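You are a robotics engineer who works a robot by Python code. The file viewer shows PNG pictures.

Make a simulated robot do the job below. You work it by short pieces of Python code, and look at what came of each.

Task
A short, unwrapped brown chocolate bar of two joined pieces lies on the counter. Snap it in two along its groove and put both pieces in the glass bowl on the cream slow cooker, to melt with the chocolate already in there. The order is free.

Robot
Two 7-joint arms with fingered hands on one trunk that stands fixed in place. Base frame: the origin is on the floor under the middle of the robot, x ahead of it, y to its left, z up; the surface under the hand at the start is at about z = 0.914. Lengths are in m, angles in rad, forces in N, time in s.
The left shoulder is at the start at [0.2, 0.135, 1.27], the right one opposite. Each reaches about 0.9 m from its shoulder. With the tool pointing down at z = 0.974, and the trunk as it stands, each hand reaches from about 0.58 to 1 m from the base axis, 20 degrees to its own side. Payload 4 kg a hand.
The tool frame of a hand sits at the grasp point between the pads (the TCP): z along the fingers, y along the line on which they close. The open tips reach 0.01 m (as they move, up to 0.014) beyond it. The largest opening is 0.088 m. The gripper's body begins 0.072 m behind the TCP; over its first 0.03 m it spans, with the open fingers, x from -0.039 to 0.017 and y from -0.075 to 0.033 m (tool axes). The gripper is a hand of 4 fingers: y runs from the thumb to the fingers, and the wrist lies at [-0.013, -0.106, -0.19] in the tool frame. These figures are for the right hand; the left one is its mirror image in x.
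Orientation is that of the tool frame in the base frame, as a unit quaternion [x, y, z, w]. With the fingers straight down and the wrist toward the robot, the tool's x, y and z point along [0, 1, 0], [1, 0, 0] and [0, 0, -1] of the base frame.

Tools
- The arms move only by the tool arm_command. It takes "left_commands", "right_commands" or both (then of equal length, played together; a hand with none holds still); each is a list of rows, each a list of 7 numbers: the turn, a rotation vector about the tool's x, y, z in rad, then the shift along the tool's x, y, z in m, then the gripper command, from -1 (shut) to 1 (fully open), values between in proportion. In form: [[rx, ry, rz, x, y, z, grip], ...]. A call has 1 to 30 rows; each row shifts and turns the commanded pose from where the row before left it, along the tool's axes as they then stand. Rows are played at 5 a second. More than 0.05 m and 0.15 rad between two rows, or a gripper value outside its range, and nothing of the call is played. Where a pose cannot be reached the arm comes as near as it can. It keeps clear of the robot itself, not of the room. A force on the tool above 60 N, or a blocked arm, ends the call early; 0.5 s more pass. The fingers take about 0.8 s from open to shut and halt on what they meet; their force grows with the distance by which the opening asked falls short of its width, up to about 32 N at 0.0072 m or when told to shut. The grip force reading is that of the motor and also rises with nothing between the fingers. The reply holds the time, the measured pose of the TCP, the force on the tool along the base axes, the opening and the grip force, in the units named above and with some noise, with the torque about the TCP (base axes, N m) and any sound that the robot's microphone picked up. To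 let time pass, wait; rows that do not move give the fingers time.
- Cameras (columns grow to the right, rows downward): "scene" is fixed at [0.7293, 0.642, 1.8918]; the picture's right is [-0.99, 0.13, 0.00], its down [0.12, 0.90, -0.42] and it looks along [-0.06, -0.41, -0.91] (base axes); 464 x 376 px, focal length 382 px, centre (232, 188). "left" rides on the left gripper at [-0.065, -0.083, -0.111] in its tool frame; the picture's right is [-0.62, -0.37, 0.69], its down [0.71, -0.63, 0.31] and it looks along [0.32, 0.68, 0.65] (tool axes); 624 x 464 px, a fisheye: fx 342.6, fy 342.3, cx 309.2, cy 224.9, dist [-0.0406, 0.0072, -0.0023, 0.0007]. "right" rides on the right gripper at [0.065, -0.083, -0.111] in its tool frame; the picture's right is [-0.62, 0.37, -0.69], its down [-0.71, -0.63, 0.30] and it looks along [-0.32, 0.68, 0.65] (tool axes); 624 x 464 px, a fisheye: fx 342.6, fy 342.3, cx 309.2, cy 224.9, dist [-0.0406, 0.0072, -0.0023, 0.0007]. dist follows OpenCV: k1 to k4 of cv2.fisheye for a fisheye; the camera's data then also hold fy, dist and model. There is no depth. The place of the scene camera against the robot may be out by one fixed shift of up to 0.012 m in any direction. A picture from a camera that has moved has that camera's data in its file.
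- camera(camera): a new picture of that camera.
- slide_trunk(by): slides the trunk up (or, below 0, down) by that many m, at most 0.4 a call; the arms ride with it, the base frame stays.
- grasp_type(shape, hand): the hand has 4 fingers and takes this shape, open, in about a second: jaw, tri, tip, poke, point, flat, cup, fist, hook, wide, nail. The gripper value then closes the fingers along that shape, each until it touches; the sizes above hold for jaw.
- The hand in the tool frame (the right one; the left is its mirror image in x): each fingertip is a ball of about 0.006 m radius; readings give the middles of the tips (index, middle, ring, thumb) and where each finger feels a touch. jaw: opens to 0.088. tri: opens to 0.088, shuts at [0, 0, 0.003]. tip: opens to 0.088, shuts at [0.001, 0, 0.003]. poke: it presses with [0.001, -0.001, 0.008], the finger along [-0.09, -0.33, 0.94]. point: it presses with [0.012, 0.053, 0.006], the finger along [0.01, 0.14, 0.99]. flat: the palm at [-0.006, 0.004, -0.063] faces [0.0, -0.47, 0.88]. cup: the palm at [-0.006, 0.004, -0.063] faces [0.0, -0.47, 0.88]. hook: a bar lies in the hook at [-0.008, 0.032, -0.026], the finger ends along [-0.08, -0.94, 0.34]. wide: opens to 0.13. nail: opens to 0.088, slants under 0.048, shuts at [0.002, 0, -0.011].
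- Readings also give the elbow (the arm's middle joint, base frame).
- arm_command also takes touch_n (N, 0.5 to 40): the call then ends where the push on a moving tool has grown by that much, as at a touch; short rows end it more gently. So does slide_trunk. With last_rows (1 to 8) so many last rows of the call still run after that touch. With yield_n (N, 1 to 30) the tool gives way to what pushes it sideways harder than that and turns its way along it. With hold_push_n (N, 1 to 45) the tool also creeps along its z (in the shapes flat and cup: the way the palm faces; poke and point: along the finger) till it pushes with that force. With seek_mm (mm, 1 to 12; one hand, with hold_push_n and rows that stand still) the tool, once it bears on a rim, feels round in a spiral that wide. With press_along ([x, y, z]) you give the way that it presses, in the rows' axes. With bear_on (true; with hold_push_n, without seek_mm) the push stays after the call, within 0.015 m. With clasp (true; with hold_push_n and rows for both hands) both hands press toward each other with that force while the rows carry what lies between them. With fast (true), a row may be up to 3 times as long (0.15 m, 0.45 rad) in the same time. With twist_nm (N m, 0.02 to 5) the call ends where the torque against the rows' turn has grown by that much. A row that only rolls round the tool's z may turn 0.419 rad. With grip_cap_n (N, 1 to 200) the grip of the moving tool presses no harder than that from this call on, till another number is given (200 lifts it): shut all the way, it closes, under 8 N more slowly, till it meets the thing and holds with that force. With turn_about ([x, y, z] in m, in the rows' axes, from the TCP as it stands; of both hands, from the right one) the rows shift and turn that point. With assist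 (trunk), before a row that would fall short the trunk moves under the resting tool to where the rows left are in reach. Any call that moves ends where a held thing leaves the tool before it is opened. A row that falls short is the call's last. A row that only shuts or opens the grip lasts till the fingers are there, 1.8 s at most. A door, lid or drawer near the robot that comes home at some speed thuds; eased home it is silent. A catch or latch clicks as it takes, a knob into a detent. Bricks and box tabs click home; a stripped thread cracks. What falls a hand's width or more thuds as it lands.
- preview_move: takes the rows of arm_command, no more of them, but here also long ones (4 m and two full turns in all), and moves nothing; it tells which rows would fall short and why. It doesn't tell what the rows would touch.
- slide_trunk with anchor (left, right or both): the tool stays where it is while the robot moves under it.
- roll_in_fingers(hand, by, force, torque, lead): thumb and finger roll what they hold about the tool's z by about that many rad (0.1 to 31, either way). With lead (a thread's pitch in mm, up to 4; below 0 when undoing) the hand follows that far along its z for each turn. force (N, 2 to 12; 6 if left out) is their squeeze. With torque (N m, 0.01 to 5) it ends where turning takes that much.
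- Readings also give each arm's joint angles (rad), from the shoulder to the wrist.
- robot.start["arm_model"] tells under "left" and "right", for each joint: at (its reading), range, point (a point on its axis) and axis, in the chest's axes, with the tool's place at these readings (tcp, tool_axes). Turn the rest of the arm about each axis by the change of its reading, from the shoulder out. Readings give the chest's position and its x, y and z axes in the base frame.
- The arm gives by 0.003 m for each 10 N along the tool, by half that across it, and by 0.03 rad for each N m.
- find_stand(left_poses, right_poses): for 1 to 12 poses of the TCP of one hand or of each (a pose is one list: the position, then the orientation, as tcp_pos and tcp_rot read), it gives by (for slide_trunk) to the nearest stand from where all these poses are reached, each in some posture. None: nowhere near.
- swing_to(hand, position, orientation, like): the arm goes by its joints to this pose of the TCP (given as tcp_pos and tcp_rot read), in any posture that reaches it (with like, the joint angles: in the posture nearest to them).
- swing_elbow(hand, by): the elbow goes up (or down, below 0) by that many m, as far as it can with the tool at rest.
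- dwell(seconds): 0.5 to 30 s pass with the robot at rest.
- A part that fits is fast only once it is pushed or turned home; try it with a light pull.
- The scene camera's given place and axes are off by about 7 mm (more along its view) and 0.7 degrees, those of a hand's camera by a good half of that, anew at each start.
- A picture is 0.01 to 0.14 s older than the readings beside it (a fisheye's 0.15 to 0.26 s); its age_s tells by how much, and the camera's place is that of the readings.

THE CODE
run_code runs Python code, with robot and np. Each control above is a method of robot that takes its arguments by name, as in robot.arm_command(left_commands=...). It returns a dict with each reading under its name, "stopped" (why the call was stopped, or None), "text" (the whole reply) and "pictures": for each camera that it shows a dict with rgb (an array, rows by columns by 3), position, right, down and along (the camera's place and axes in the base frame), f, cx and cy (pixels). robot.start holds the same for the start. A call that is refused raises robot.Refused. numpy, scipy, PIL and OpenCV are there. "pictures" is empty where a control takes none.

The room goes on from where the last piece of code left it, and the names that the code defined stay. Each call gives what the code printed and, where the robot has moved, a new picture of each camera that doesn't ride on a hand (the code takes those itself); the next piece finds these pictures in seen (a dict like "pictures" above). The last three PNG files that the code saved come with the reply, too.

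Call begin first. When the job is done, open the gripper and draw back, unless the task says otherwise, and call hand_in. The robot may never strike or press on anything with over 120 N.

Request:
begin()

```text
The code runs in /workdir/runs/start0.
time_s: 0.0
left_tcp_pos: [0.4401, 0.4634, 1.2961]
left_tcp_rot: [0.707, 0.707, -0.001, -0.001]
left_force: [-0.3, 0.0, 0.2]
left_ft_torque: [0.03, -0.01, 0.0]
left_opening: 0.0875
left_gripper_force: 0.0
left_shape: jaw
left_fingertips: [[-0.0043, 0.0484, 0.0019], [0.0093, 0.0497, 0.0025], [0.0234, 0.0501, -0.0001], [-0.0002, -0.05, 0.0011]]
left_joint angles: [-0.752, -0.688, -1.473, 2.025, -0.316, 0.73, -0.677]
left_elbow: [0.0619, 0.3145, 1.5525]
right_tcp_pos: [0.6365, 0.0941, 1.3506]
right_tcp_rot: [0.707, 0.708, 0.0, -0.001]
right_force: [-0.1, -1.3, -0.1]
right_ft_torque: [-0.01, 0.0, 0.0]
right_opening: 0.0873
right_gripper_force: 0.0
right_shape: jaw
right_fingertips: [[0.0046, 0.049, 0.0022], [-0.0091, 0.0498, 0.0032], [-0.0231, 0.0502, -0.0001], [0.0003, -0.0501, 0.0011]]
right_joint angles: [-0.578, 0.127, 0.003, 1.815, -0.532, 0.71, 0.902]
right_elbow: [0.2676, -0.0889, 1.6229]
trunk travel left (down, up): [-0.725, 0.045]
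chest position: [0.2012, 0.0016, 1.2698]
chest axes: [[1.0, -0.0002, -0.001], [0.0002, 1.0, -0.0005], [0.001, 0.0005, 1.0]]
at 0 s; pictures: scene
```

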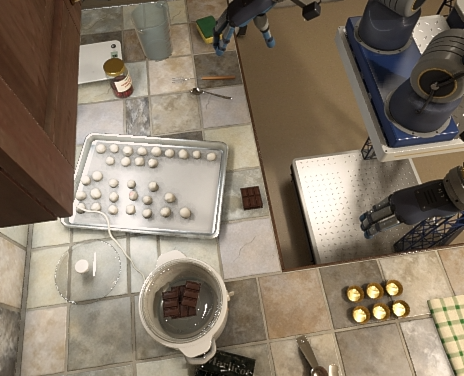

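```python
import numpy as np, cv2, json
from PIL import Image
s=robot.start
print({k:v for k,v in s.items() if k not in('pictures','text')})
for c,p in s['pictures'].items(): print(c,{k:v for k,v in p.items() if k!='rgb'})
def save(p,name,sc=2,crop=None):
    im=p['rgb'] if isinstance(p,dict) else p
    if crop: im=im[crop[1]:crop[3],crop[0]:crop[2]]
    im=cv2.resize(im,None,fx=sc,fy=sc,interpolation=cv2.INTER_CUBIC)
    Image.fromarray(im).save(name)
save(s['pictures']['scene'],'scene.png',3)
for c in('left','right'):
    r=robot.camera(camera=c); p=r['pictures'][c]; save(p,c+'.png',2); print(c,{k:v for k,v in p.items() if k!='rgb'})
```

```text
{'stopped': None, 'time_s': 0.0, 'left_tcp_pos': [0.4401, 0.4634, 1.2961], 'left_tcp_rot': [0.707, 0.707, -0.001, -0.001], 'left_force': [-0.3, 0.0, 0.2], 'left_ft_torque': [0.03, -0.01, 0.0], 'left_opening': 0.0875, 'left_gripper_force': 0.0, 'left_shape': 'jaw', 'left_fingertips': [[-0.0043, 0.0484, 0.0019], [0.0093, 0.0497, 0.0025], [0.0234, 0.0501, -0.0001], [-0.0002, -0.05, 0.0011]], 'left_joint angles': [-0.752, -0.688, -1.473, 2.025, -0.316, 0.73, -0.677], 'left_elbow': [0.0619, 0.3145, 1.5525], 'right_tcp_pos': [0.6365, 0.0941, 1.3506], 'right_tcp_rot': [0.707, 0.708, 0.0, -0.001], 'right_force': [-0.1, -1.3, -0.1], 'right_ft_torque': [-0.01, 0.0, 0.0], 'right_opening': 0.0873, 'right_gripper_force': 0.0, 'right_shape': 'jaw', 'right_fingertips': [[0.0046, 0.049, 0.0022], [-0.0091, 0.0498, 0.0032], [-0.0231, 0.0502, -0.0001], [0.0003, -0.0501, 0.0011]], 'right_joint angles': [-0.578, 0.127, 0.003, 1.815, -0.532, 0.71, 0.902], 'right_elbow': [0.2676, -0.0889, 1.6229], 'trunk travel left (down, up)': [-0.725, 0.045], 'chest position': [0.2012, 0.0016, 1.2698], 'chest axes': [[1.0, -0.0002, -0.001], [0.0002, 1.0, -0.0005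], [0.001, 0.0005, 1.0]], 'arm_model': {'left': {'at': [-0.75171, -0.68818, -1.47323, 2.02458, -0.31573, 0.7292, -0.67684], 'range': [[-2.16421, 2.16421], [-1.46608, 2.05949], [-2.56563, 2.56563], [0.03491, 2.56563], [-2.86234, 2.86234], [-2.00713, 2.00713], [-3.00197, 3.00197]], 'point': [[-0.0011, 0.1345, -0.1495], [-0.0013, 0.1344, 0.0005], [-0.0515, 0.1812, 0.084], [-0.1416, 0.3156, 0.2812], [-0.0568, 0.3836, 0.279], [0.131, 0.4743, 0.2178], [0.1732, 0.4744, 0.1619]], 'axis': [[-0.001, -0.0005, 1.0], [0.6829, 0.7305, 0.001], [0.4647, -0.4333, -0.7722], [-0.4945, 0.5964, -0.6323], [-0.8639, -0.4173, 0.2819], [-0.4997, 0.7798, -0.377], [-0.6026, -0.0003, 0.798]], 'slides': [False, False, False, False, False, False, False], 'tcp': [0.2371, 0.4618, 0.0281], 'tool_axes': [[0.0001, 1.0, 0.0005], [1.0, -0.0001, 0.001], [0.001, 0.0005, -1.0]]}, 'right': {'at': [-0.5777, 0.12689, 0.00279, 1.81462, -0.53145, 0.71, 0.90164], 'range': [[-2.16421, 2.16421], [-1.46608, 2.05949], [-2.56563, 2.56563], [0.03491, 2.56563], [-2.86234, 2.86234], [-2.00713, 2.00713], [-3.00197, 3.00197]], 'point': [[-0.0011, -0.1355, -0.1496], [-0.0013, -0.1356, 0.0004], [0.0101, -0.1282, 0.1077], [0.0673, -0.0907, 0.3533], [0.1582, -0.0311, 0.3509], [0.3277, 0.0801, 0.2723], [0.3698, 0.0801, 0.2165]], 'axis': [[0.001, 0.0005, -1.0], [-0.5461, 0.8377, -0.0001], [0.105, 0.0687, 0.9921], [-0.5484, 0.8362, 0.0002], [0.7797, 0.5114, -0.3613], [-0.6259, 0.6205, -0.4724], [0.6026, 0.0003, -0.7981]], 'slides': [False, False, False, False, False, False, False], 'tcp': [0.4338, 0.0927, 0.0826], 'tool_axes': [[0.0001, 1.0, 0.0004], [1.0, -0.0001, 0.0009], [0.0009, 0.0004, -1.0]]}}}
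scene {'position': array([0.7293, 0.642 , 1.8918]), 'right': array([-0.991,  0.134,  0.   ]), 'down': array([ 0.1218,  0.901 , -0.4163]), 'along': array([-0.0558, -0.4125, -0.9092]), 'f': 382.2, 'cx': 232.0, 'cy': 188.0, 'age_s': 0.117}
right {'position': array([0.5539, 0.1612, 1.4624]), 'right': array([ 0.3689, -0.6188,  0.6935]), 'down': array([-0.6299, -0.7151, -0.3031]), 'along': array([ 0.6835, -0.325 , -0.6536]), 'f': 342.6, 'cx': 309.2, 'cy': 224.9, 'fy': 342.3, 'dist': array([-0.0406,  0.0072, -0.0023,  0.0007]), 'model': 'fisheye', 'age_s': 0.198}
left {'position': array([0.3573, 0.3972, 1.4069]), 'right': array([-0.3698, -0.6203, -0.6918]), 'down': array([-0.6302,  0.7145, -0.3039]), 'along': array([ 0.6828,  0.3236, -0.6551]), 'f': 342.6, 'cx': 309.2, 'cy': 224.9, 'fy': 342.3, 'dist': array([-0.0406,  0.0072, -0.0023,  0.0007]), 'model': 'fisheye', 'age_s': 0.177}
left {'position': array([0.3573, 0.3972, 1.4069]), 'right': array([-0.3698, -0.6203, -0.6918]), 'down': array([-0.6302,  0.7145, -0.3039]), 'along': array([ 0.6828,  0.3236, -0.6551]), 'f': 342.6, 'cx': 309.2, 'cy': 224.9, 'fy': 342.3, 'dist': array([-0.0406,  0.0072, -0.0023,  0.0007]), 'model': 'fisheye', 'age_s': 0.177}
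right {'position': array([0.5539, 0.1612, 1.4624]), 'right': array([ 0.3689, -0.6188,  0.6935]), 'down': array([-0.6299, -0.7151, -0.3031]), 'along': array([ 0.6835, -0.325 , -0.6536]), 'f': 342.6, 'cx': 309.2, 'cy': 224.9, 'fy': 342.3, 'dist': array([-0.0406,  0.0072, -0.0023,  0.0007]), 'model': 'fisheye', 'age_s': 0.198}
at 0 s; pictures: scene.png, left.png, right.png
```

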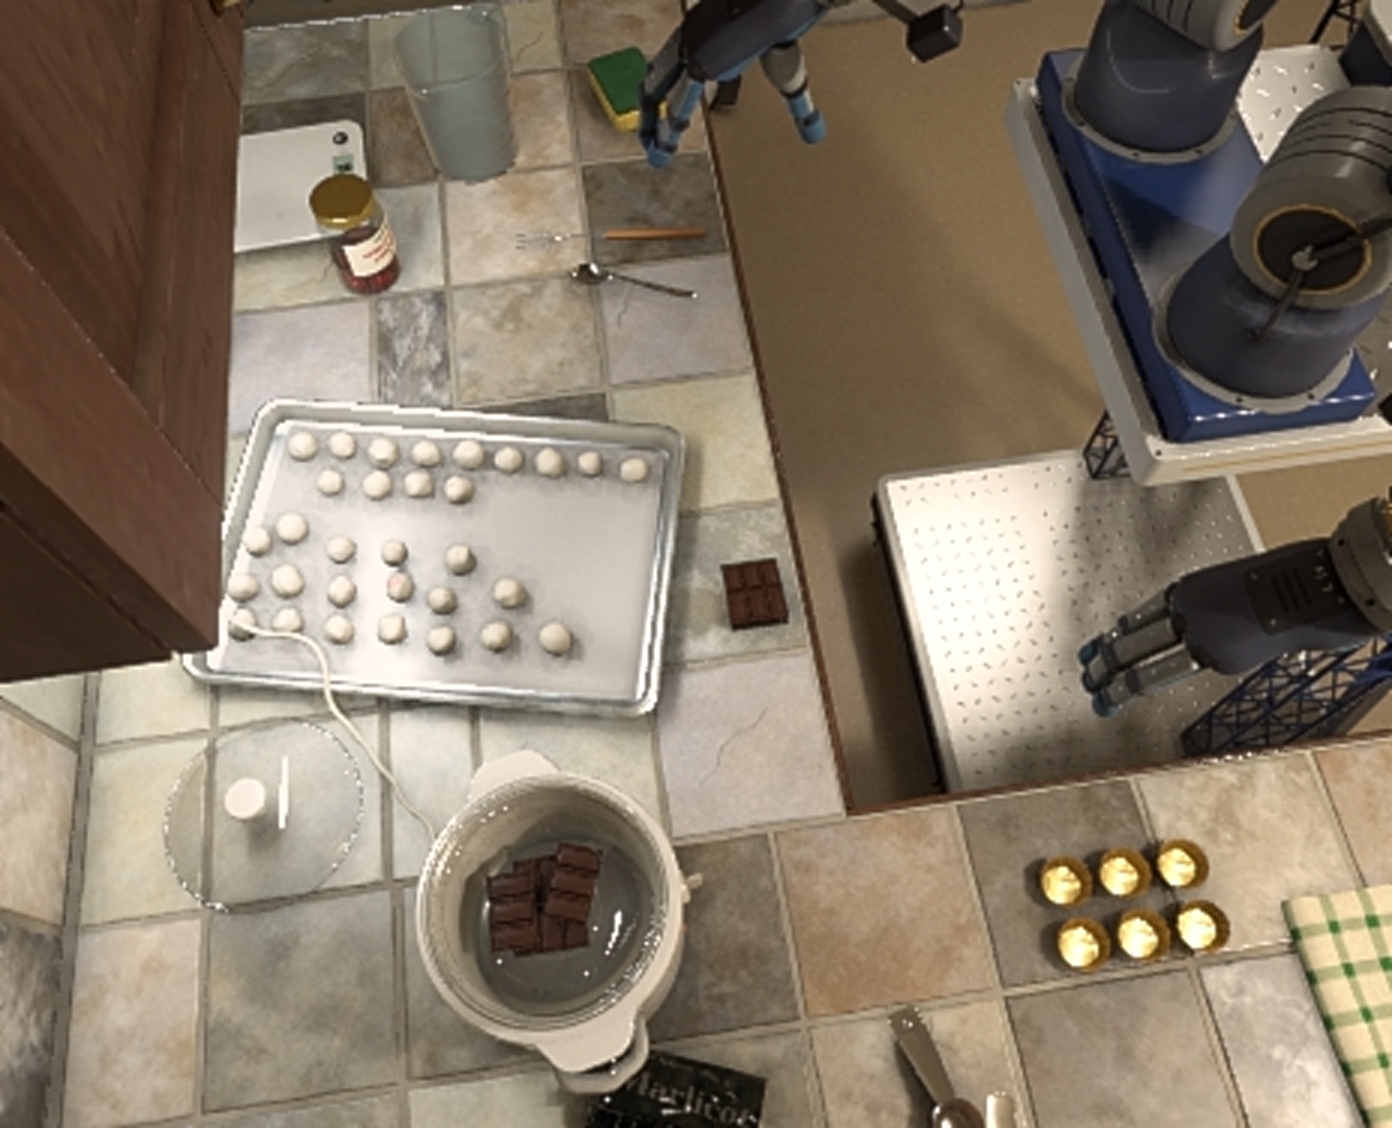

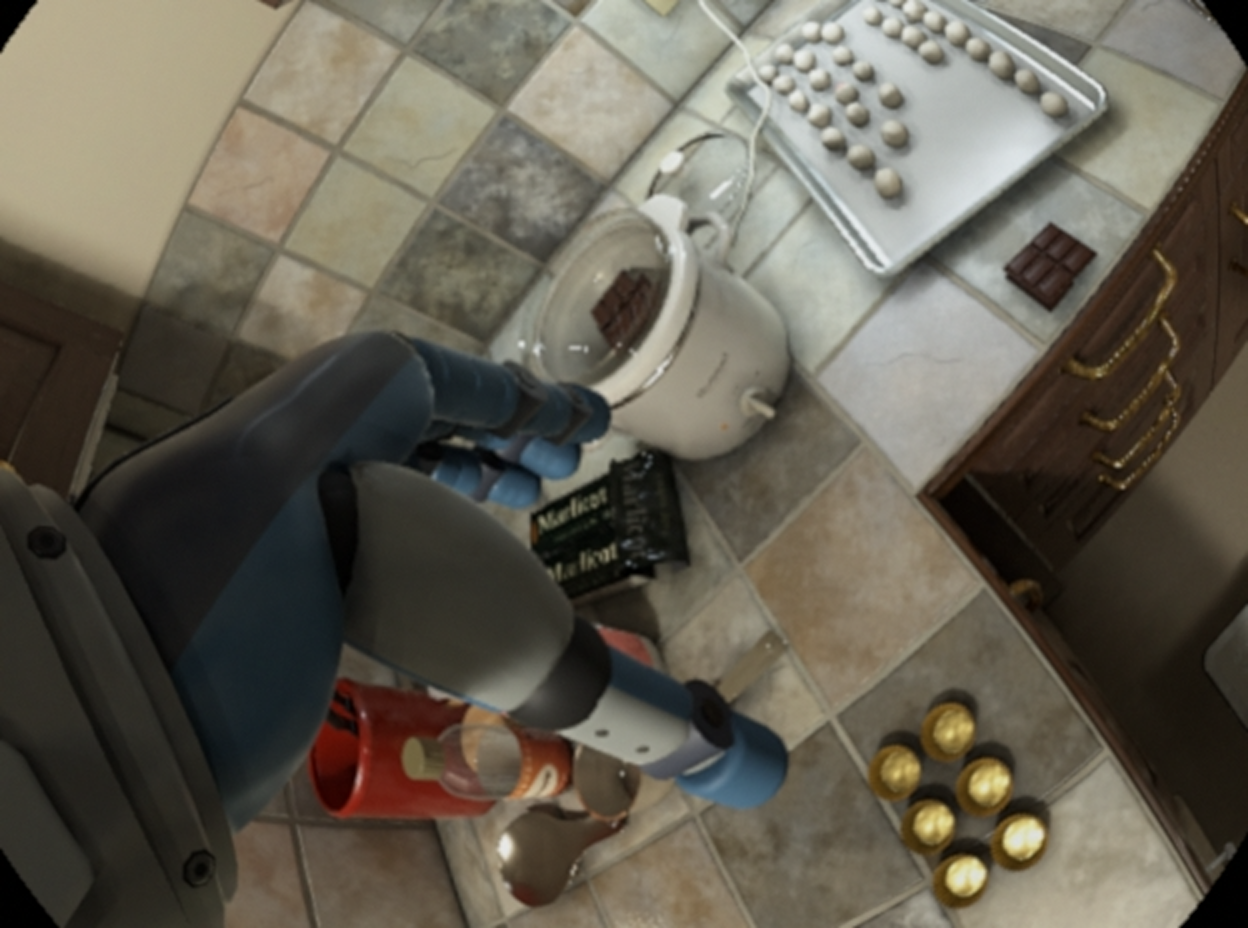

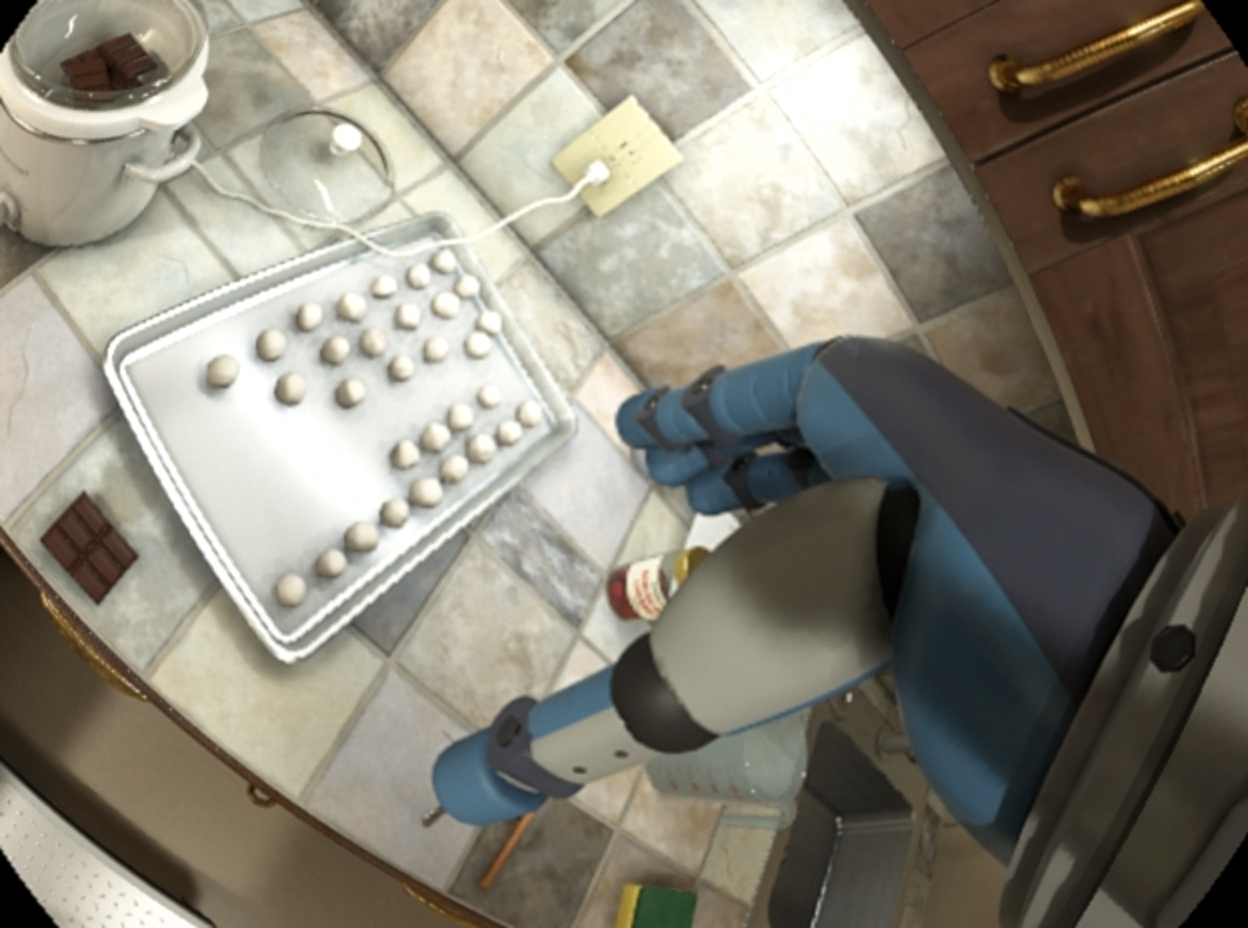

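```python
from scipy.spatial.transform import Rotation as R
def ray(p,u,v):
    if p.get('model')=='fisheye':
        K=np.array([[p['f'],0,p['cx']],[0,p['fy'],p['cy']],[0,0,1.]])
        xy=cv2.fisheye.undistortPoints(np.array([[[u,v]]],float),K,np.array(p['dist'],float))[0,0]
    else: xy=np.array([(u-p['cx'])/p['f'],(v-p['cy'])/p['f']])
    d=xy[0]*np.array(p['right'])+xy[1]*np.array(p['down'])+np.array(p['along'])
    return d/np.linalg.norm(d)
def onz(p,u,v,z):
    d=ray(p,u,v);o=np.array(p['position']);return o+d*(z-o[2])/d[2]
def proj(p,X):
    X=np.atleast_2d(X)-np.array(p['position'])
    c=np.stack([X@p['right'],X@p['down'],X@p['along']],1)
    if p.get('model')=='fisheye':
        r=np.hypot(c[:,0],c[:,1]);th=np.arctan2(r,c[:,2]);k=p['dist']
        td=th*(1+k[0]*th**2+k[1]*th**4+k[2]*th**6+k[3]*th**8)
        return np.stack([p['cx']+p['f']*td*c[:,0]/r,p['cy']+p['fy']*td*c[:,1]/r],1)
    return np.stack([p['cx']+p['f']*c[:,0]/c[:,2],p['cy']+p['f']*c[:,1]/c[:,2]],1)
def tri(obs):
    A=np.zeros((3,3));b=np.zeros(3)
    for p,u,v in obs:
        d=ray(p,u,v);M=np.eye(3)-np.outer(d,d);A+=M;b+=M@p['position']
    X=np.linalg.solve(A,b)
    return X,[float(np.linalg.norm(np.cross(X-p['position'],ray(p,u,v)))) for p,u,v in obs]
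def cam(c): return robot.camera(camera=c)['pictures'][c]
def ortho(p,cx,cy,z,half=0.08,n=800):
    # picture: up = +x, left = +y
    g=np.linspace(half,-half,n)
    X,Y=np.meshgrid(cx+g,cy+g,indexing='ij')
    uv=proj(p,np.stack([X.ravel(),Y.ravel(),np.full(X.size,z)],1)).astype(np.float32)
    im=cv2.remap(p['rgb'],uv[:,0].reshape(n,n),uv[:,1].reshape(n,n),cv2.INTER_CUBIC)
    return im
def grid(im,cx,cy,half,step=0.01):
    im=im.copy();n=im.shape[0]
    for x in np.arange(np.ceil((cx-half)/step),np.floor((cx+half)/step)+1)*step:
        r=int(round((cx+half-x)/(2*half)*(n-1)));cv2.line(im,(0,r),(12,r),(255,0,0),1);cv2.putText(im,'%.2f'%x,(14,r+4),0,0.4,(255,0,0),1)
    for y in np.arange(np.ceil((cy-half)/step),np.floor((cy+half)/step)+1)*step:
        c=int(round((cy+half-y)/(2*half)*(n-1)));cv2.line(im,(c,0),(c,12),(255,0,0),1);cv2.putText(im,'%.2f'%y,(c-14,24),0,0.35,(255,0,0),1)
    return im
S0=s['pictures']['scene'];L0=cam('left');R0=cam('right')
print(onz(S0,252,198,0.92),onz(L0,525,133,0.92),onz(R0,44.5,274,0.92))
print(tri([(S0,252,198),(L0,525,133),(R0,44.5,274)]))
for nm,p in(('a',S0),('b',L0),('c',R0)):
    Image.fromarray(grid(ortho(p,0.63,0.21,0.922,0.09),0.63,0.21,0.09)).save(nm+'.png')
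```

```text
[0.61895804 0.23862309 0.92      ] [0.62782595 0.22305552 0.92      ] [0.62521965 0.22687212 0.92      ]
(array([0.6230232 , 0.22982634, 0.92159828]), [0.009712136499874744, 0.006350301858557776, 0.003720175897229497])
at 0 s; pictures: a.png, b.png, c.png
```

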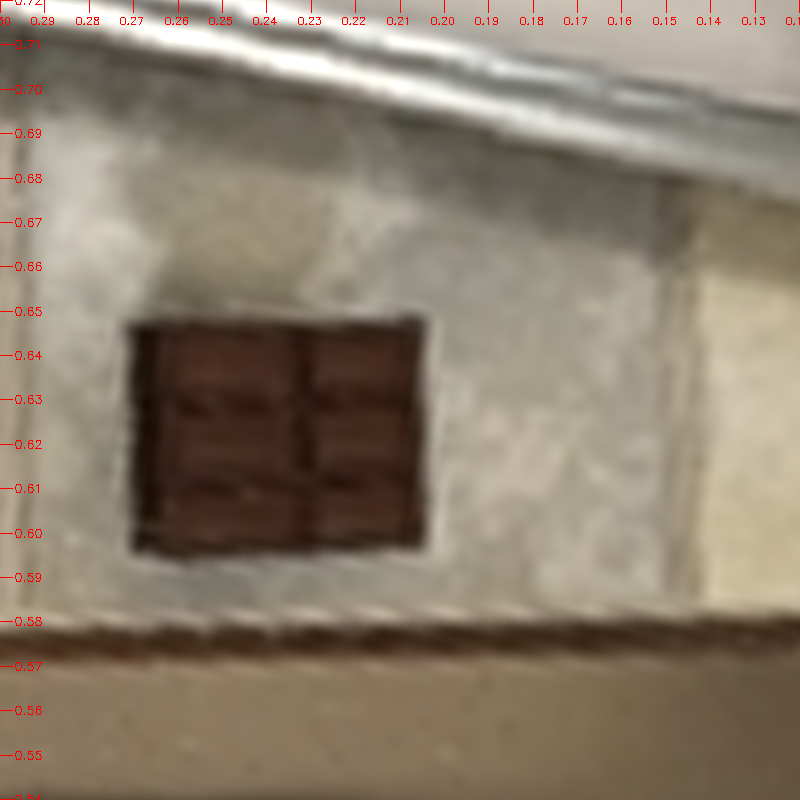

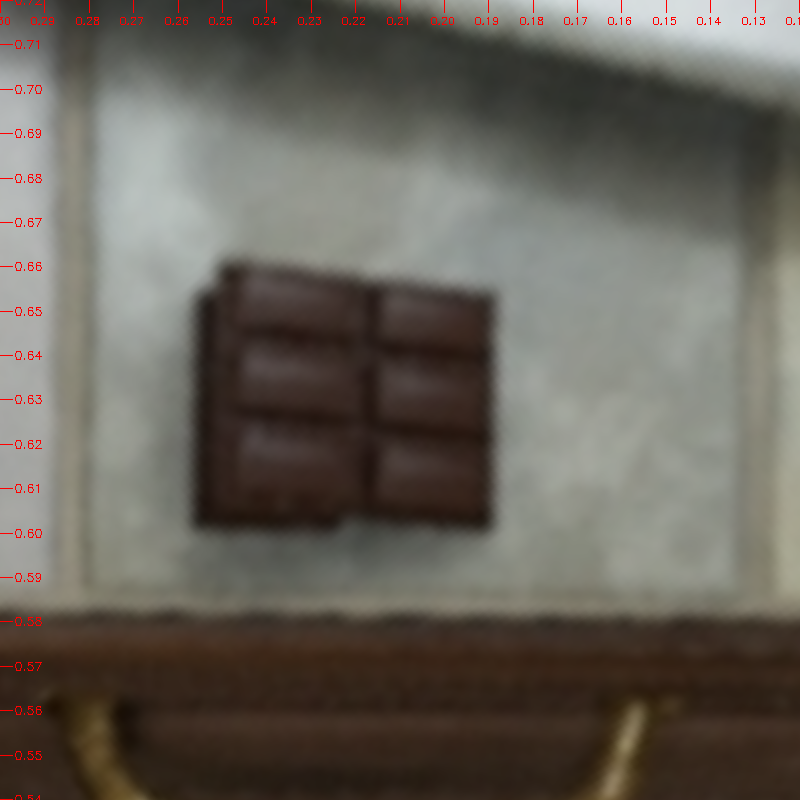

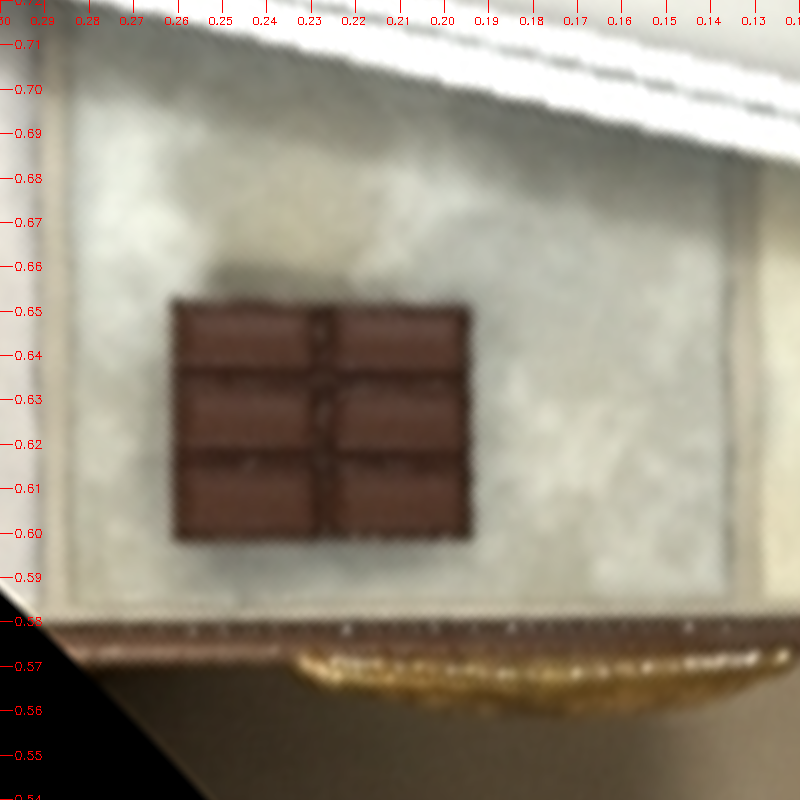

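```python
ST=dict(s)
GR={'left':1.0,'right':1.0}
def upd(r):
    for k,v in r.items():
        if k not in('pictures',): ST[k]=v
    return r
def pose(h): return np.array(ST[h+'_tcp_pos'],float),R.from_quat(ST[h+'_tcp_rot'])
RD=R.from_matrix(np.array([[0,1,0],[1,0,0],[0,0,-1.]]).T)
def rows_between(p0,r0,p1,r1,g,n=None,step=0.03,astep=0.1):
    dr=(r0.inv()*r1).as_rotvec();dp=np.array(p1)-p0
    if n is None: n=max(1,int(np.ceil(max(np.linalg.norm(dp)/step,np.linalg.norm(dr)/astep))))
    out=[];r=r0
    for i in range(n):
        out.append([*map(float,dr/n),*map(float,r.inv().apply(dp/n)),float(g)]);r=r*R.from_rotvec(dr/n)
    return out
def show(r=None,hands=('left','right')):
    if r is not None and r.get('stopped'): print('STOPPED',r['stopped'])
    for h in hands:
        print(h,'p',ST[h+'_tcp_pos'],'q',ST[h+'_tcp_rot'],'F',ST[h+'_force'],'T',ST[h+'_ft_torque'],'op',ST[h+'_opening'],'gf',ST[h+'_gripper_force'],'elb',ST[h+'_elbow'])
def move(h,p1,r1=None,g=None,step=0.03,astep=0.1,n=None,quiet=False,**kw):
    p0,r0=pose(h)
    if r1 is None:r1=r0
    if g is not None: GR[h]=g
    rows=rows_between(p0,r0,p1,r1,GR[h],n,step,astep)
    for i in range(0,len(rows),30):
        r=upd(robot.arm_command(**{h+'_commands':rows[i:i+30]},**kw))
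        if r.get('stopped'):break
    if not quiet: show(r,(h,))
    return r
def prev(h,p1,r1=None):
    p0,r0=pose(h)
    if r1 is None:r1=r0
    rows=rows_between(p0,r0,p1,r1,GR[h],None,0.05,0.14)
    r=robot.preview_move(**{h+'_commands':rows});print(r['text']);return r
prev('left',[0.57,0.27,1.06],RD)
```

```text
every row is in reach
left fingertips at the last pose, as now bent (base frame): [[0.618, 0.264, 1.059], [0.619, 0.278, 1.058], [0.619, 0.292, 1.061], [0.519, 0.269, 1.06]]
at 0 s; pictures: scene
```

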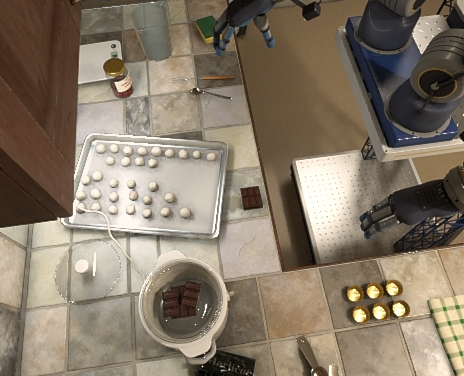

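```python
move('right',[0.60,-0.05,1.25],RD)
move('left',[0.58,0.30,1.12],RD)
move('left',[0.58,0.29,1.0],RD)
robot.dwell(seconds=0.5)
L1=cam('left');save(L1,'left.png',2)
Image.fromarray(grid(ortho(L1,0.625,0.227,0.922,0.06),0.625,0.227,0.06)).save('a.png')
```

```text
right p [0.5995, -0.0521, 1.2504] q [0.707, 0.708, 0.0, -0.001] F [0.3, -0.1, -0.2] T [0.01, 0.02, 0.0] op 0.0873 gf 0.0 elb [0.2358, -0.1229, 1.6284]
left p [0.5798, 0.298, 1.1227] q [0.707, 0.707, -0.001, -0.001] F [-0.2, 0.2, -1.1] T [-0.01, -0.03, 0.0] op 0.0875 gf 0.0 elb [0.2893, 0.3056, 1.5739]
left p [0.5804, 0.2911, 1.0001] q [0.707, 0.707, 0.0, 0.003] F [0.3, -0.6, -0.5] T [0.03, 0.02, -0.03] op 0.0875 gf 0.1 elb [0.3498, 0.3918, 1.4763]
at 8 s; pictures: scene, left.png, a.png
```

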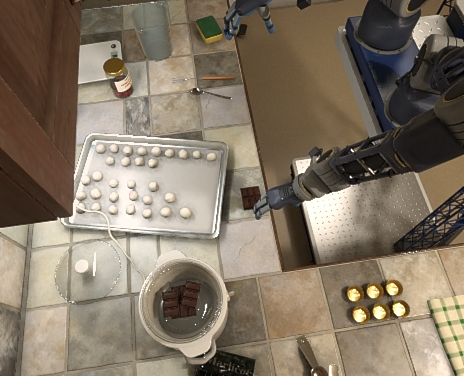

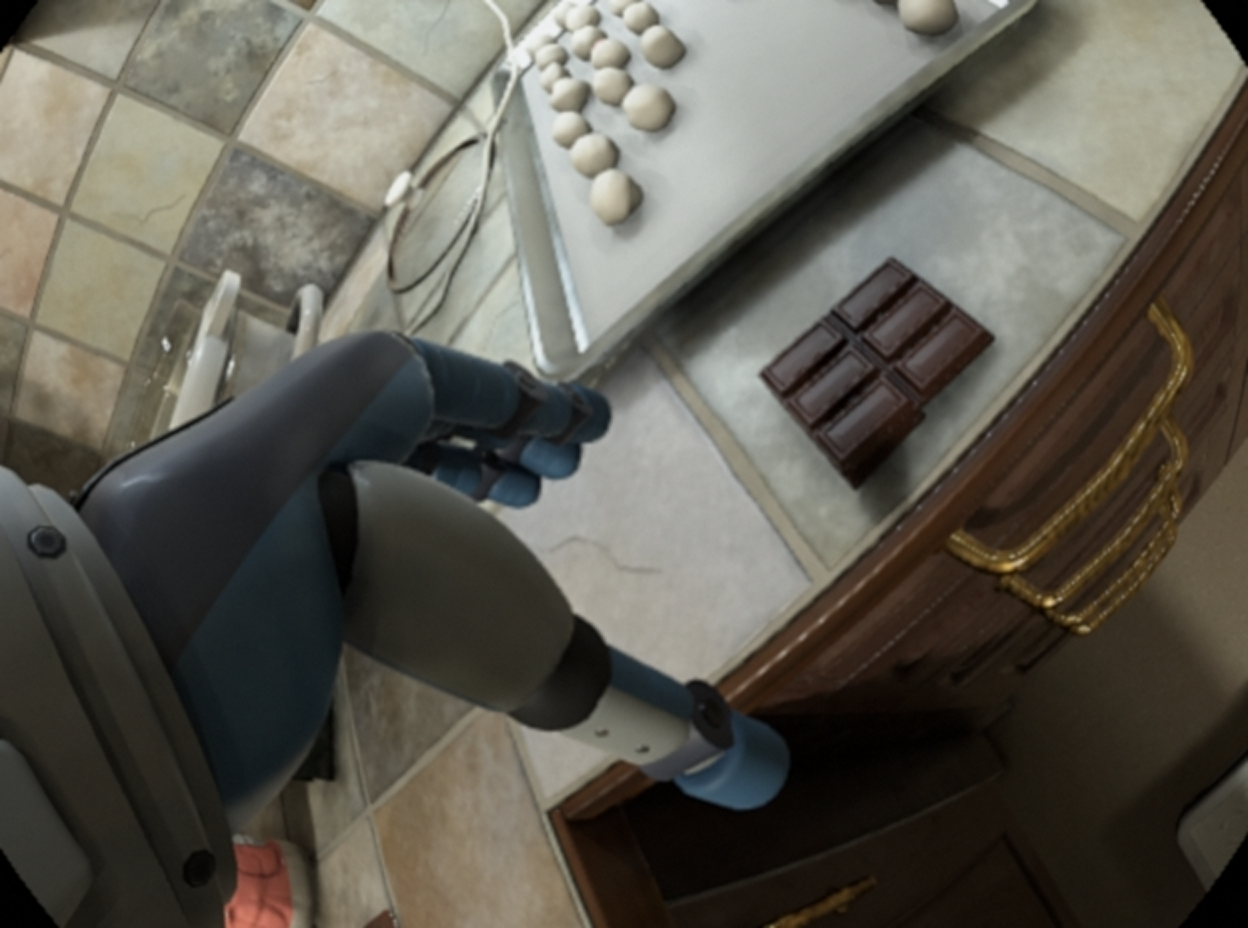

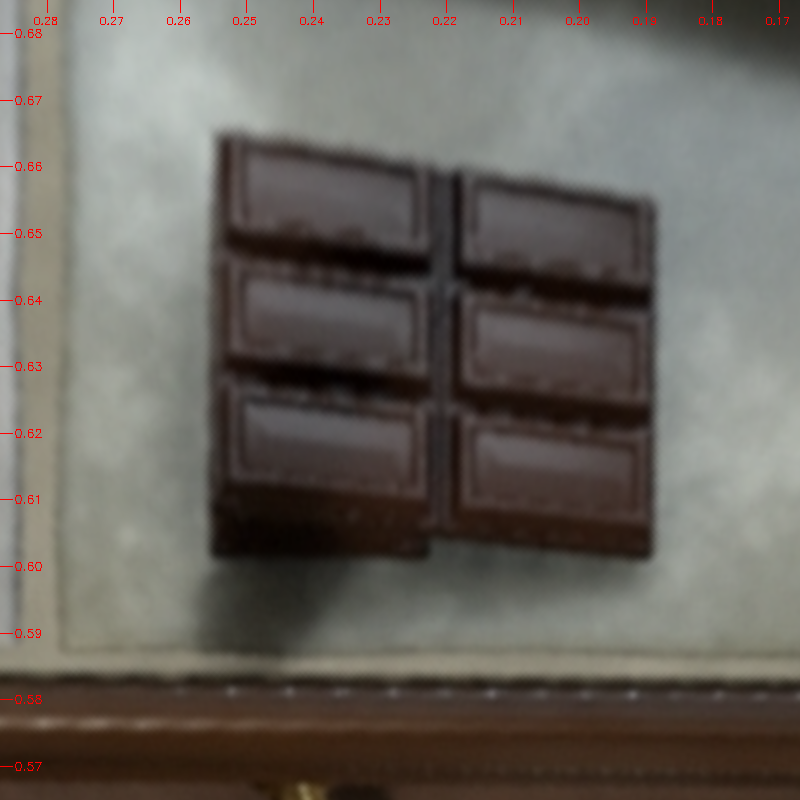

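```python
def gam(im,g=0.55): return (255*(im/255.)**g).astype(np.uint8)
save(gam(L1['rgb']),'a.png',7,(370,115,510,260))
save(gam(L0['rgb']),'b.png',12,(490,100,560,170))
```

```text
at 8 s; pictures: a.png, b.png
```

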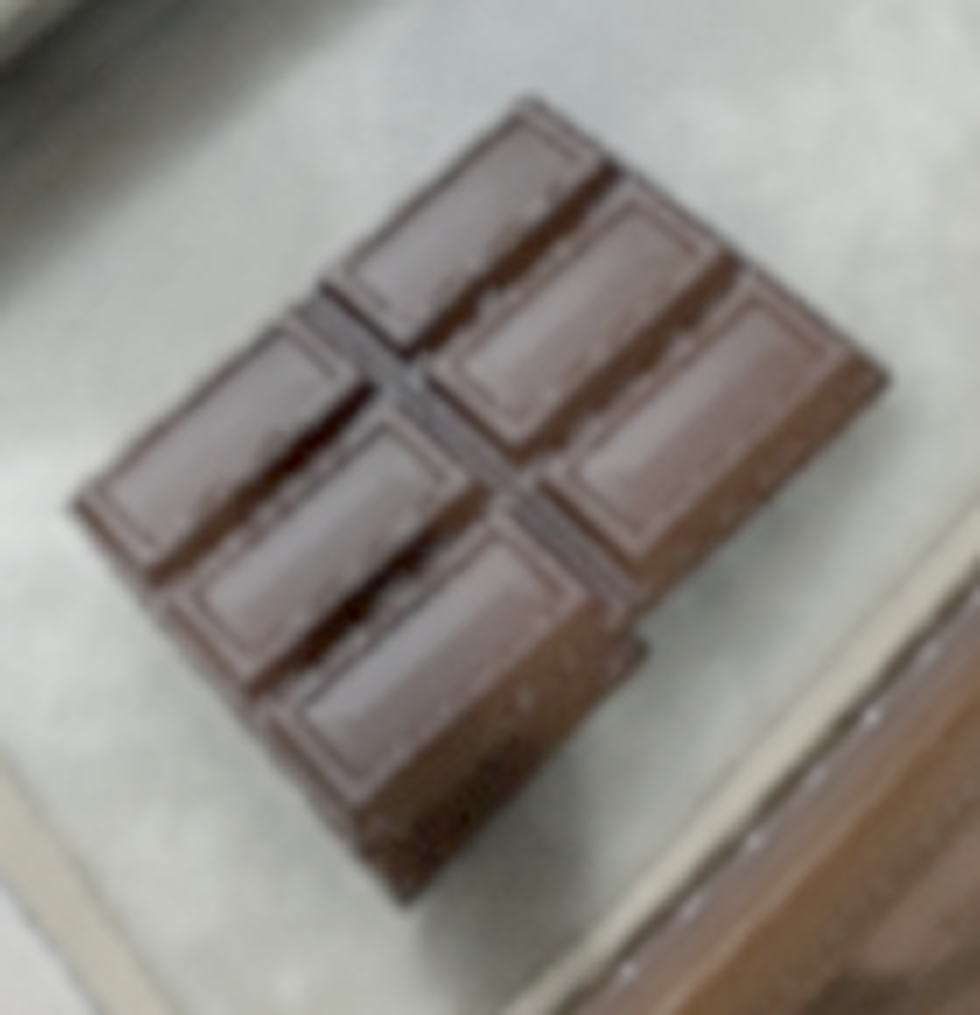

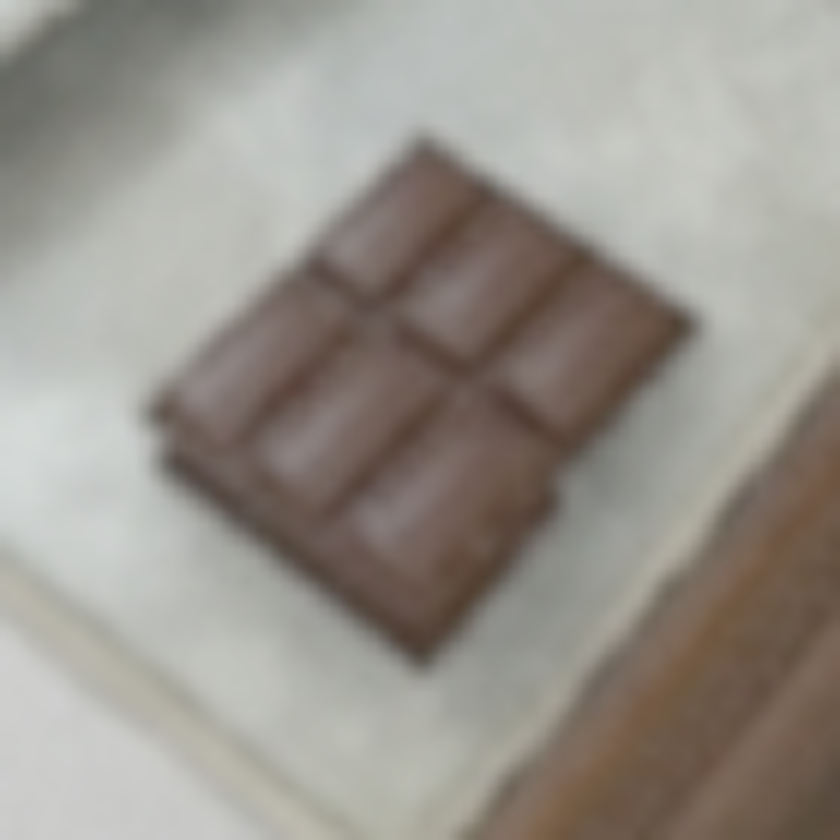

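```python
def RW(rx=0,ry=0,rz=0,base=None):
    # world-axis turns in degrees applied to the fingers-down pose: first about y, then x, then z
    b=RD if base is None else base
    return R.from_euler('z',rz,degrees=True)*R.from_euler('x',rx,degrees=True)*R.from_euler('y',ry,degrees=True)*b
print(RW(ry=-50).as_matrix().round(2))
prev('left',[0.58,0.31,0.98],RW(ry=-50))
prev('left',[0.56,0.31,0.96],RW(ry=-55))
```

```text
[[ 0.    0.64  0.77]
 [ 1.    0.    0.  ]
 [ 0.    0.77 -0.64]]
left hand would fall short: row 7 (row 7: joint 2, 3 at its end (1 is at the shoulder); short by 0.004 m and 0.087 rad; another posture of the arm reaches the last pose; with assist the robot looks for a place from which the rows are in reach)
left fingertips at the last pose, as now bent (base frame): [[0.612, 0.305, 1.015], [0.614, 0.319, 1.015], [0.611, 0.333, 1.017], [0.548, 0.311, 0.94]]
left hand would fall short: row 6, 7 (row 6: joint 2, 3 at its end (1 is at the shoulder); short by 0.007 m and 0.122 rad; another posture of the arm reaches the last pose; with assist the robot looks for a place from which the rows are in reach)
left fingertips at the last pose, as now bent (base frame): [[0.589, 0.305, 0.998], [0.59, 0.319, 0.998], [0.588, 0.333, 1.0], [0.532, 0.311, 0.917]]
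at 8 s; pictures: scene
```

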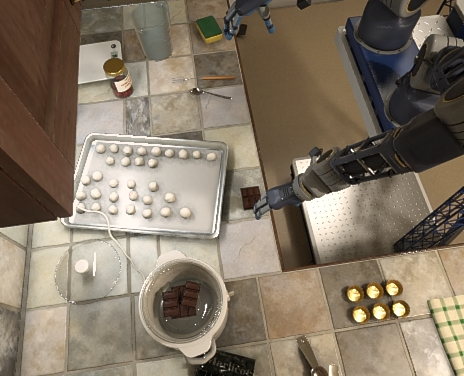

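```python
prev('right',[0.58,0.10,0.985],RW(ry=-48))
prev('left',[0.60,0.31,0.975],RW(ry=-40))
print(robot.find_stand(left_poses=[[0.58,0.31,0.98,*RW(ry=-50).as_quat()]])['text'])
```

```text
right hand would fall short: row 3, 4, 5, 6, 7 (row 3: joint 4 at its end (1 is at the shoulder); short by 0.019 m and 0.052 rad; another posture of the arm reaches the last pose; with assist the robot looks for a place from which the rows are in reach)
right fingertips at the last pose, as now bent (base frame): [[0.615, 0.104, 1.019], [0.616, 0.09, 1.019], [0.614, 0.076, 1.021], [0.548, 0.099, 0.946]]
every row is in reach
left fingertips at the last pose, as now bent (base frame): [[0.638, 0.305, 1.004], [0.64, 0.319, 1.004], [0.638, 0.333, 1.006], [0.562, 0.311, 0.941]]
by: 0.0
at 8 s; pictures: scene
```

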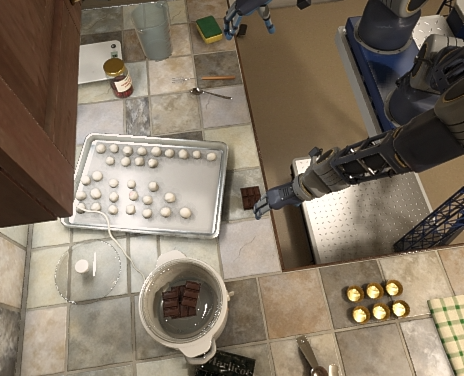

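```python
move('left',[0.60,0.31,0.975],RW(ry=-40))
upd(robot.dwell(seconds=0.5))
L2=cam('left');save(L2,'left.png',2)
c=proj(L2,[0.625,0.222,0.92])[0];print(c,ST['left_joint angles'])
u,v=int(c[0]),int(c[1])
save(gam(L2['rgb']),'a.png',7,(max(u-75,0),max(v-75,0),u+75,v+75))
```

```text
left p [0.5997, 0.3113, 0.9742] q [0.664, 0.665, 0.243, 0.241] F [-0.3, 0.1, -0.3] T [-0.02, 0.05, -0.04] op 0.0877 gf 0.1 elb [0.2458, 0.4941, 1.2793]
[519.79686529 208.8455909 ] [-1.63, -1.461, -2.482, 2.304, -0.855, -0.984, -0.857]
at 10 s; pictures: scene, left.png, a.png
```

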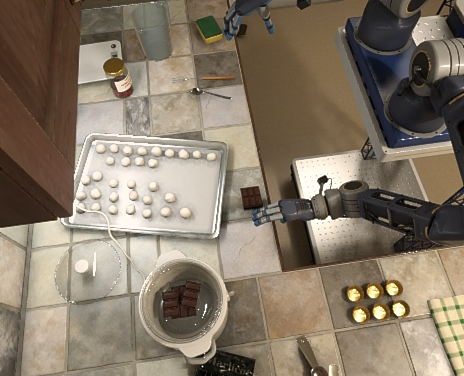

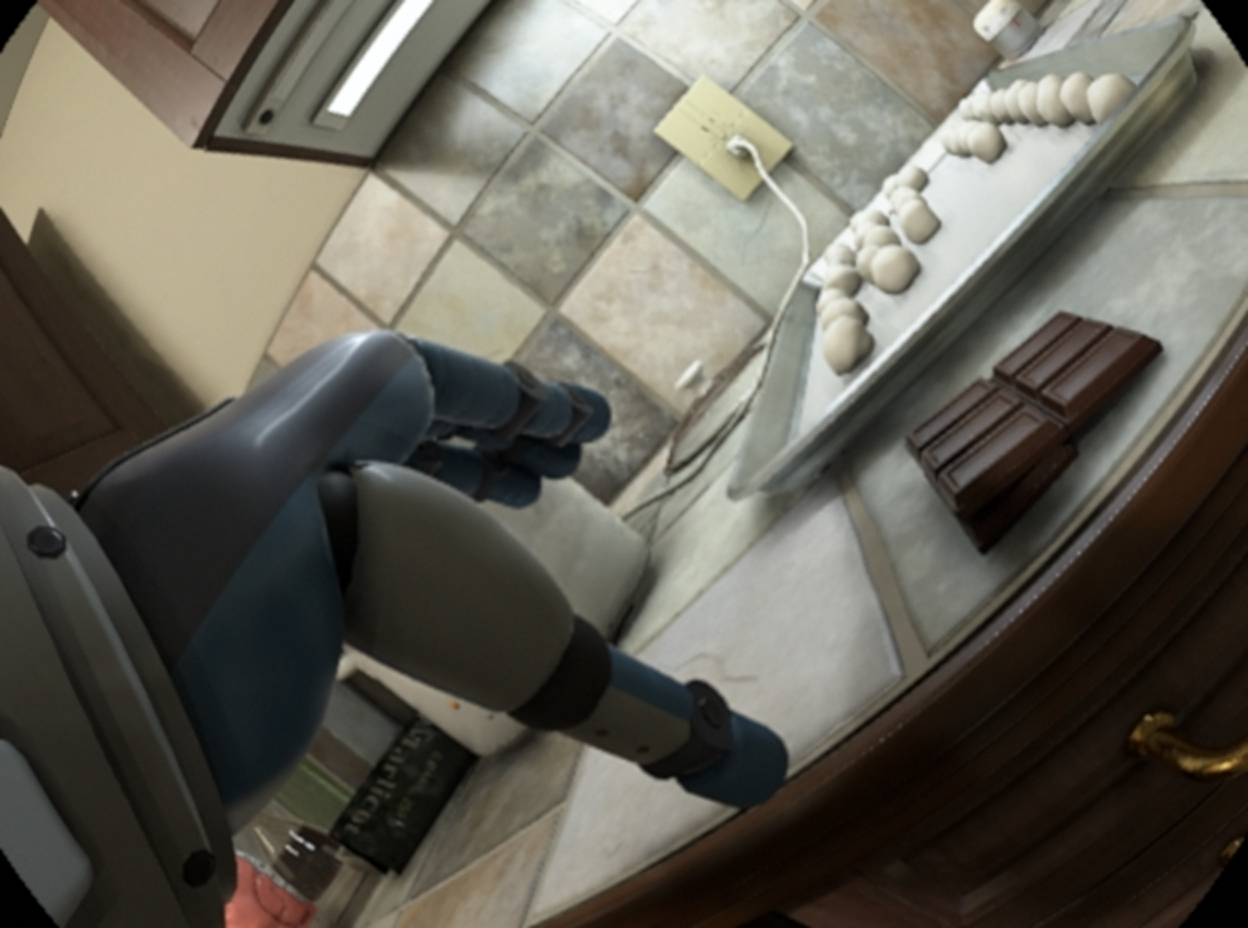

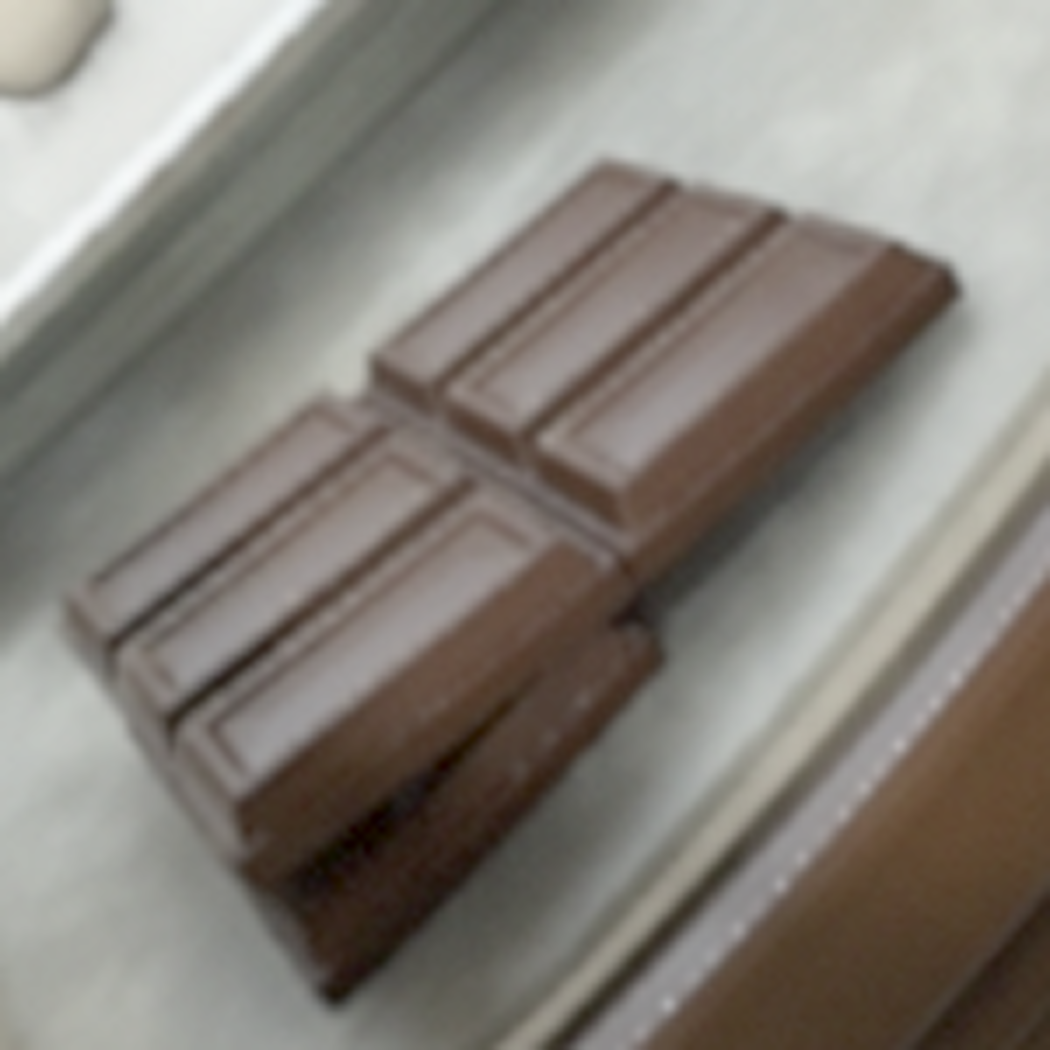

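```python
def front(p,x,cy,cz,hy=0.045,hz=0.02,ppm=12000):
    ys=cy+np.linspace(hy,-hy,int(2*hy*ppm));zs=cz+np.linspace(hz,-hz,int(2*hz*ppm))
    Z,Y=np.meshgrid(zs,ys,indexing='ij')
    uv=proj(p,np.stack([np.full(Z.size,x),Y.ravel(),Z.ravel()],1)).astype(np.float32)
    im=gam(cv2.remap(p['rgb'],uv[:,0].reshape(Z.shape),uv[:,1].reshape(Z.shape),cv2.INTER_CUBIC)).copy()
    for z in np.arange(np.ceil((cz-hz)/.005),np.floor((cz+hz)/.005)+1)*.005:
        r=int((cz+hz-z)*ppm);cv2.line(im,(0,r),(20,r),(255,0,0),1);cv2.putText(im,'%.3f'%z,(22,r+4),0,0.4,(255,0,0),1)
    for y in np.arange(np.ceil((cy-hy)/.01),np.floor((cy+hy)/.01)+1)*.01:
        c=int((cy+hy-y)*ppm);cv2.line(im,(c,0),(c,15),(255,0,0),1);cv2.putText(im,'%.2f'%y,(c-14,28),0,0.4,(255,0,0),1)
    return im
def px2(a,b): return (444+(a+.5)/7-.5,133+(b+.5)/7-.5)
def px1(a,b): return (370+(a+.5)/7-.5,115+(b+.5)/7-.5)
pts={'under near-left bottom':((400,908),(333,1005)),'under near-right bottom':((648,655),(665,655)),'bar near-right bottom':((890,382),(962,292)),'bar far-right top':((527,97),(607,160)),'bar far-left top':((75,500),(68,597)),'bar near-left top':((357,805),(240,808))}
for k,(a,b) in pts.items(): 
    X,e=tri([(L1,*px1(*a)),(L2,*px2(*b))]);print(k,X.round(4),np.round(e,4))
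Image.fromarray(front(L2,0.597,0.222,0.925)).save('a.png')
```

```text
under near-left bottom [0.6045 0.2561 0.9175] [0. 0.]
under near-right bottom [0.6039 0.2233 0.9173] [0.0001 0.0001]
bar near-right bottom [0.6044 0.1888 0.9164] [0.0002 0.0002]
bar far-right top [0.655  0.1895 0.9217] [0.0004 0.0004]
bar far-left top [0.6542 0.2514 0.9334] [0.0001 0.0001]
bar near-left top [0.6065 0.2512 0.9323] [0.0004 0.0004]
at 10 s; pictures: a.png
```

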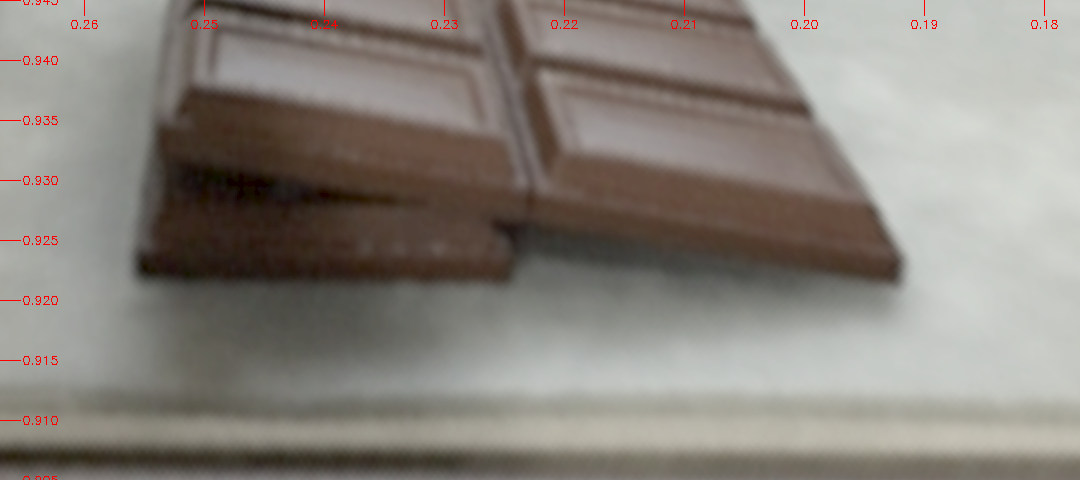

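```python
VIEWS=[L1,L2]
VP=[None,pose('left')]
move('left',[0.61,0.30,1.02],RW(ry=-15))
move('left',[0.62,0.28,1.02],RD)
print(ST['left_joint angles'])
prev('left',[0.63,0.222,0.97],RW(rz=-90))
```

```text
left p [0.6099, 0.2998, 1.02] q [0.701, 0.701, 0.093, 0.092] F [-0.2, -0.3, -0.2] T [0.02, 0.0, -0.01] op 0.0877 gf 0.1 elb [0.3033, 0.4481, 1.4237]
left p [0.6198, 0.28, 1.0201] q [0.708, 0.706, 0.002, 0.0] F [0.1, -0.9, 1.0] T [0.01, -0.02, 0.04] op 0.0877 gf 0.0 elb [0.3538, 0.398, 1.4704]
[-2.005, -0.916, -2.347, 2.276, 0.417, -0.449, -1.18]
every row is in reach
left fingertips at the last pose, as now bent (base frame): [[0.625, 0.172, 0.968], [0.639, 0.171, 0.967], [0.653, 0.171, 0.97], [0.63, 0.271, 0.968]]
at 12 s; pictures: scene
```

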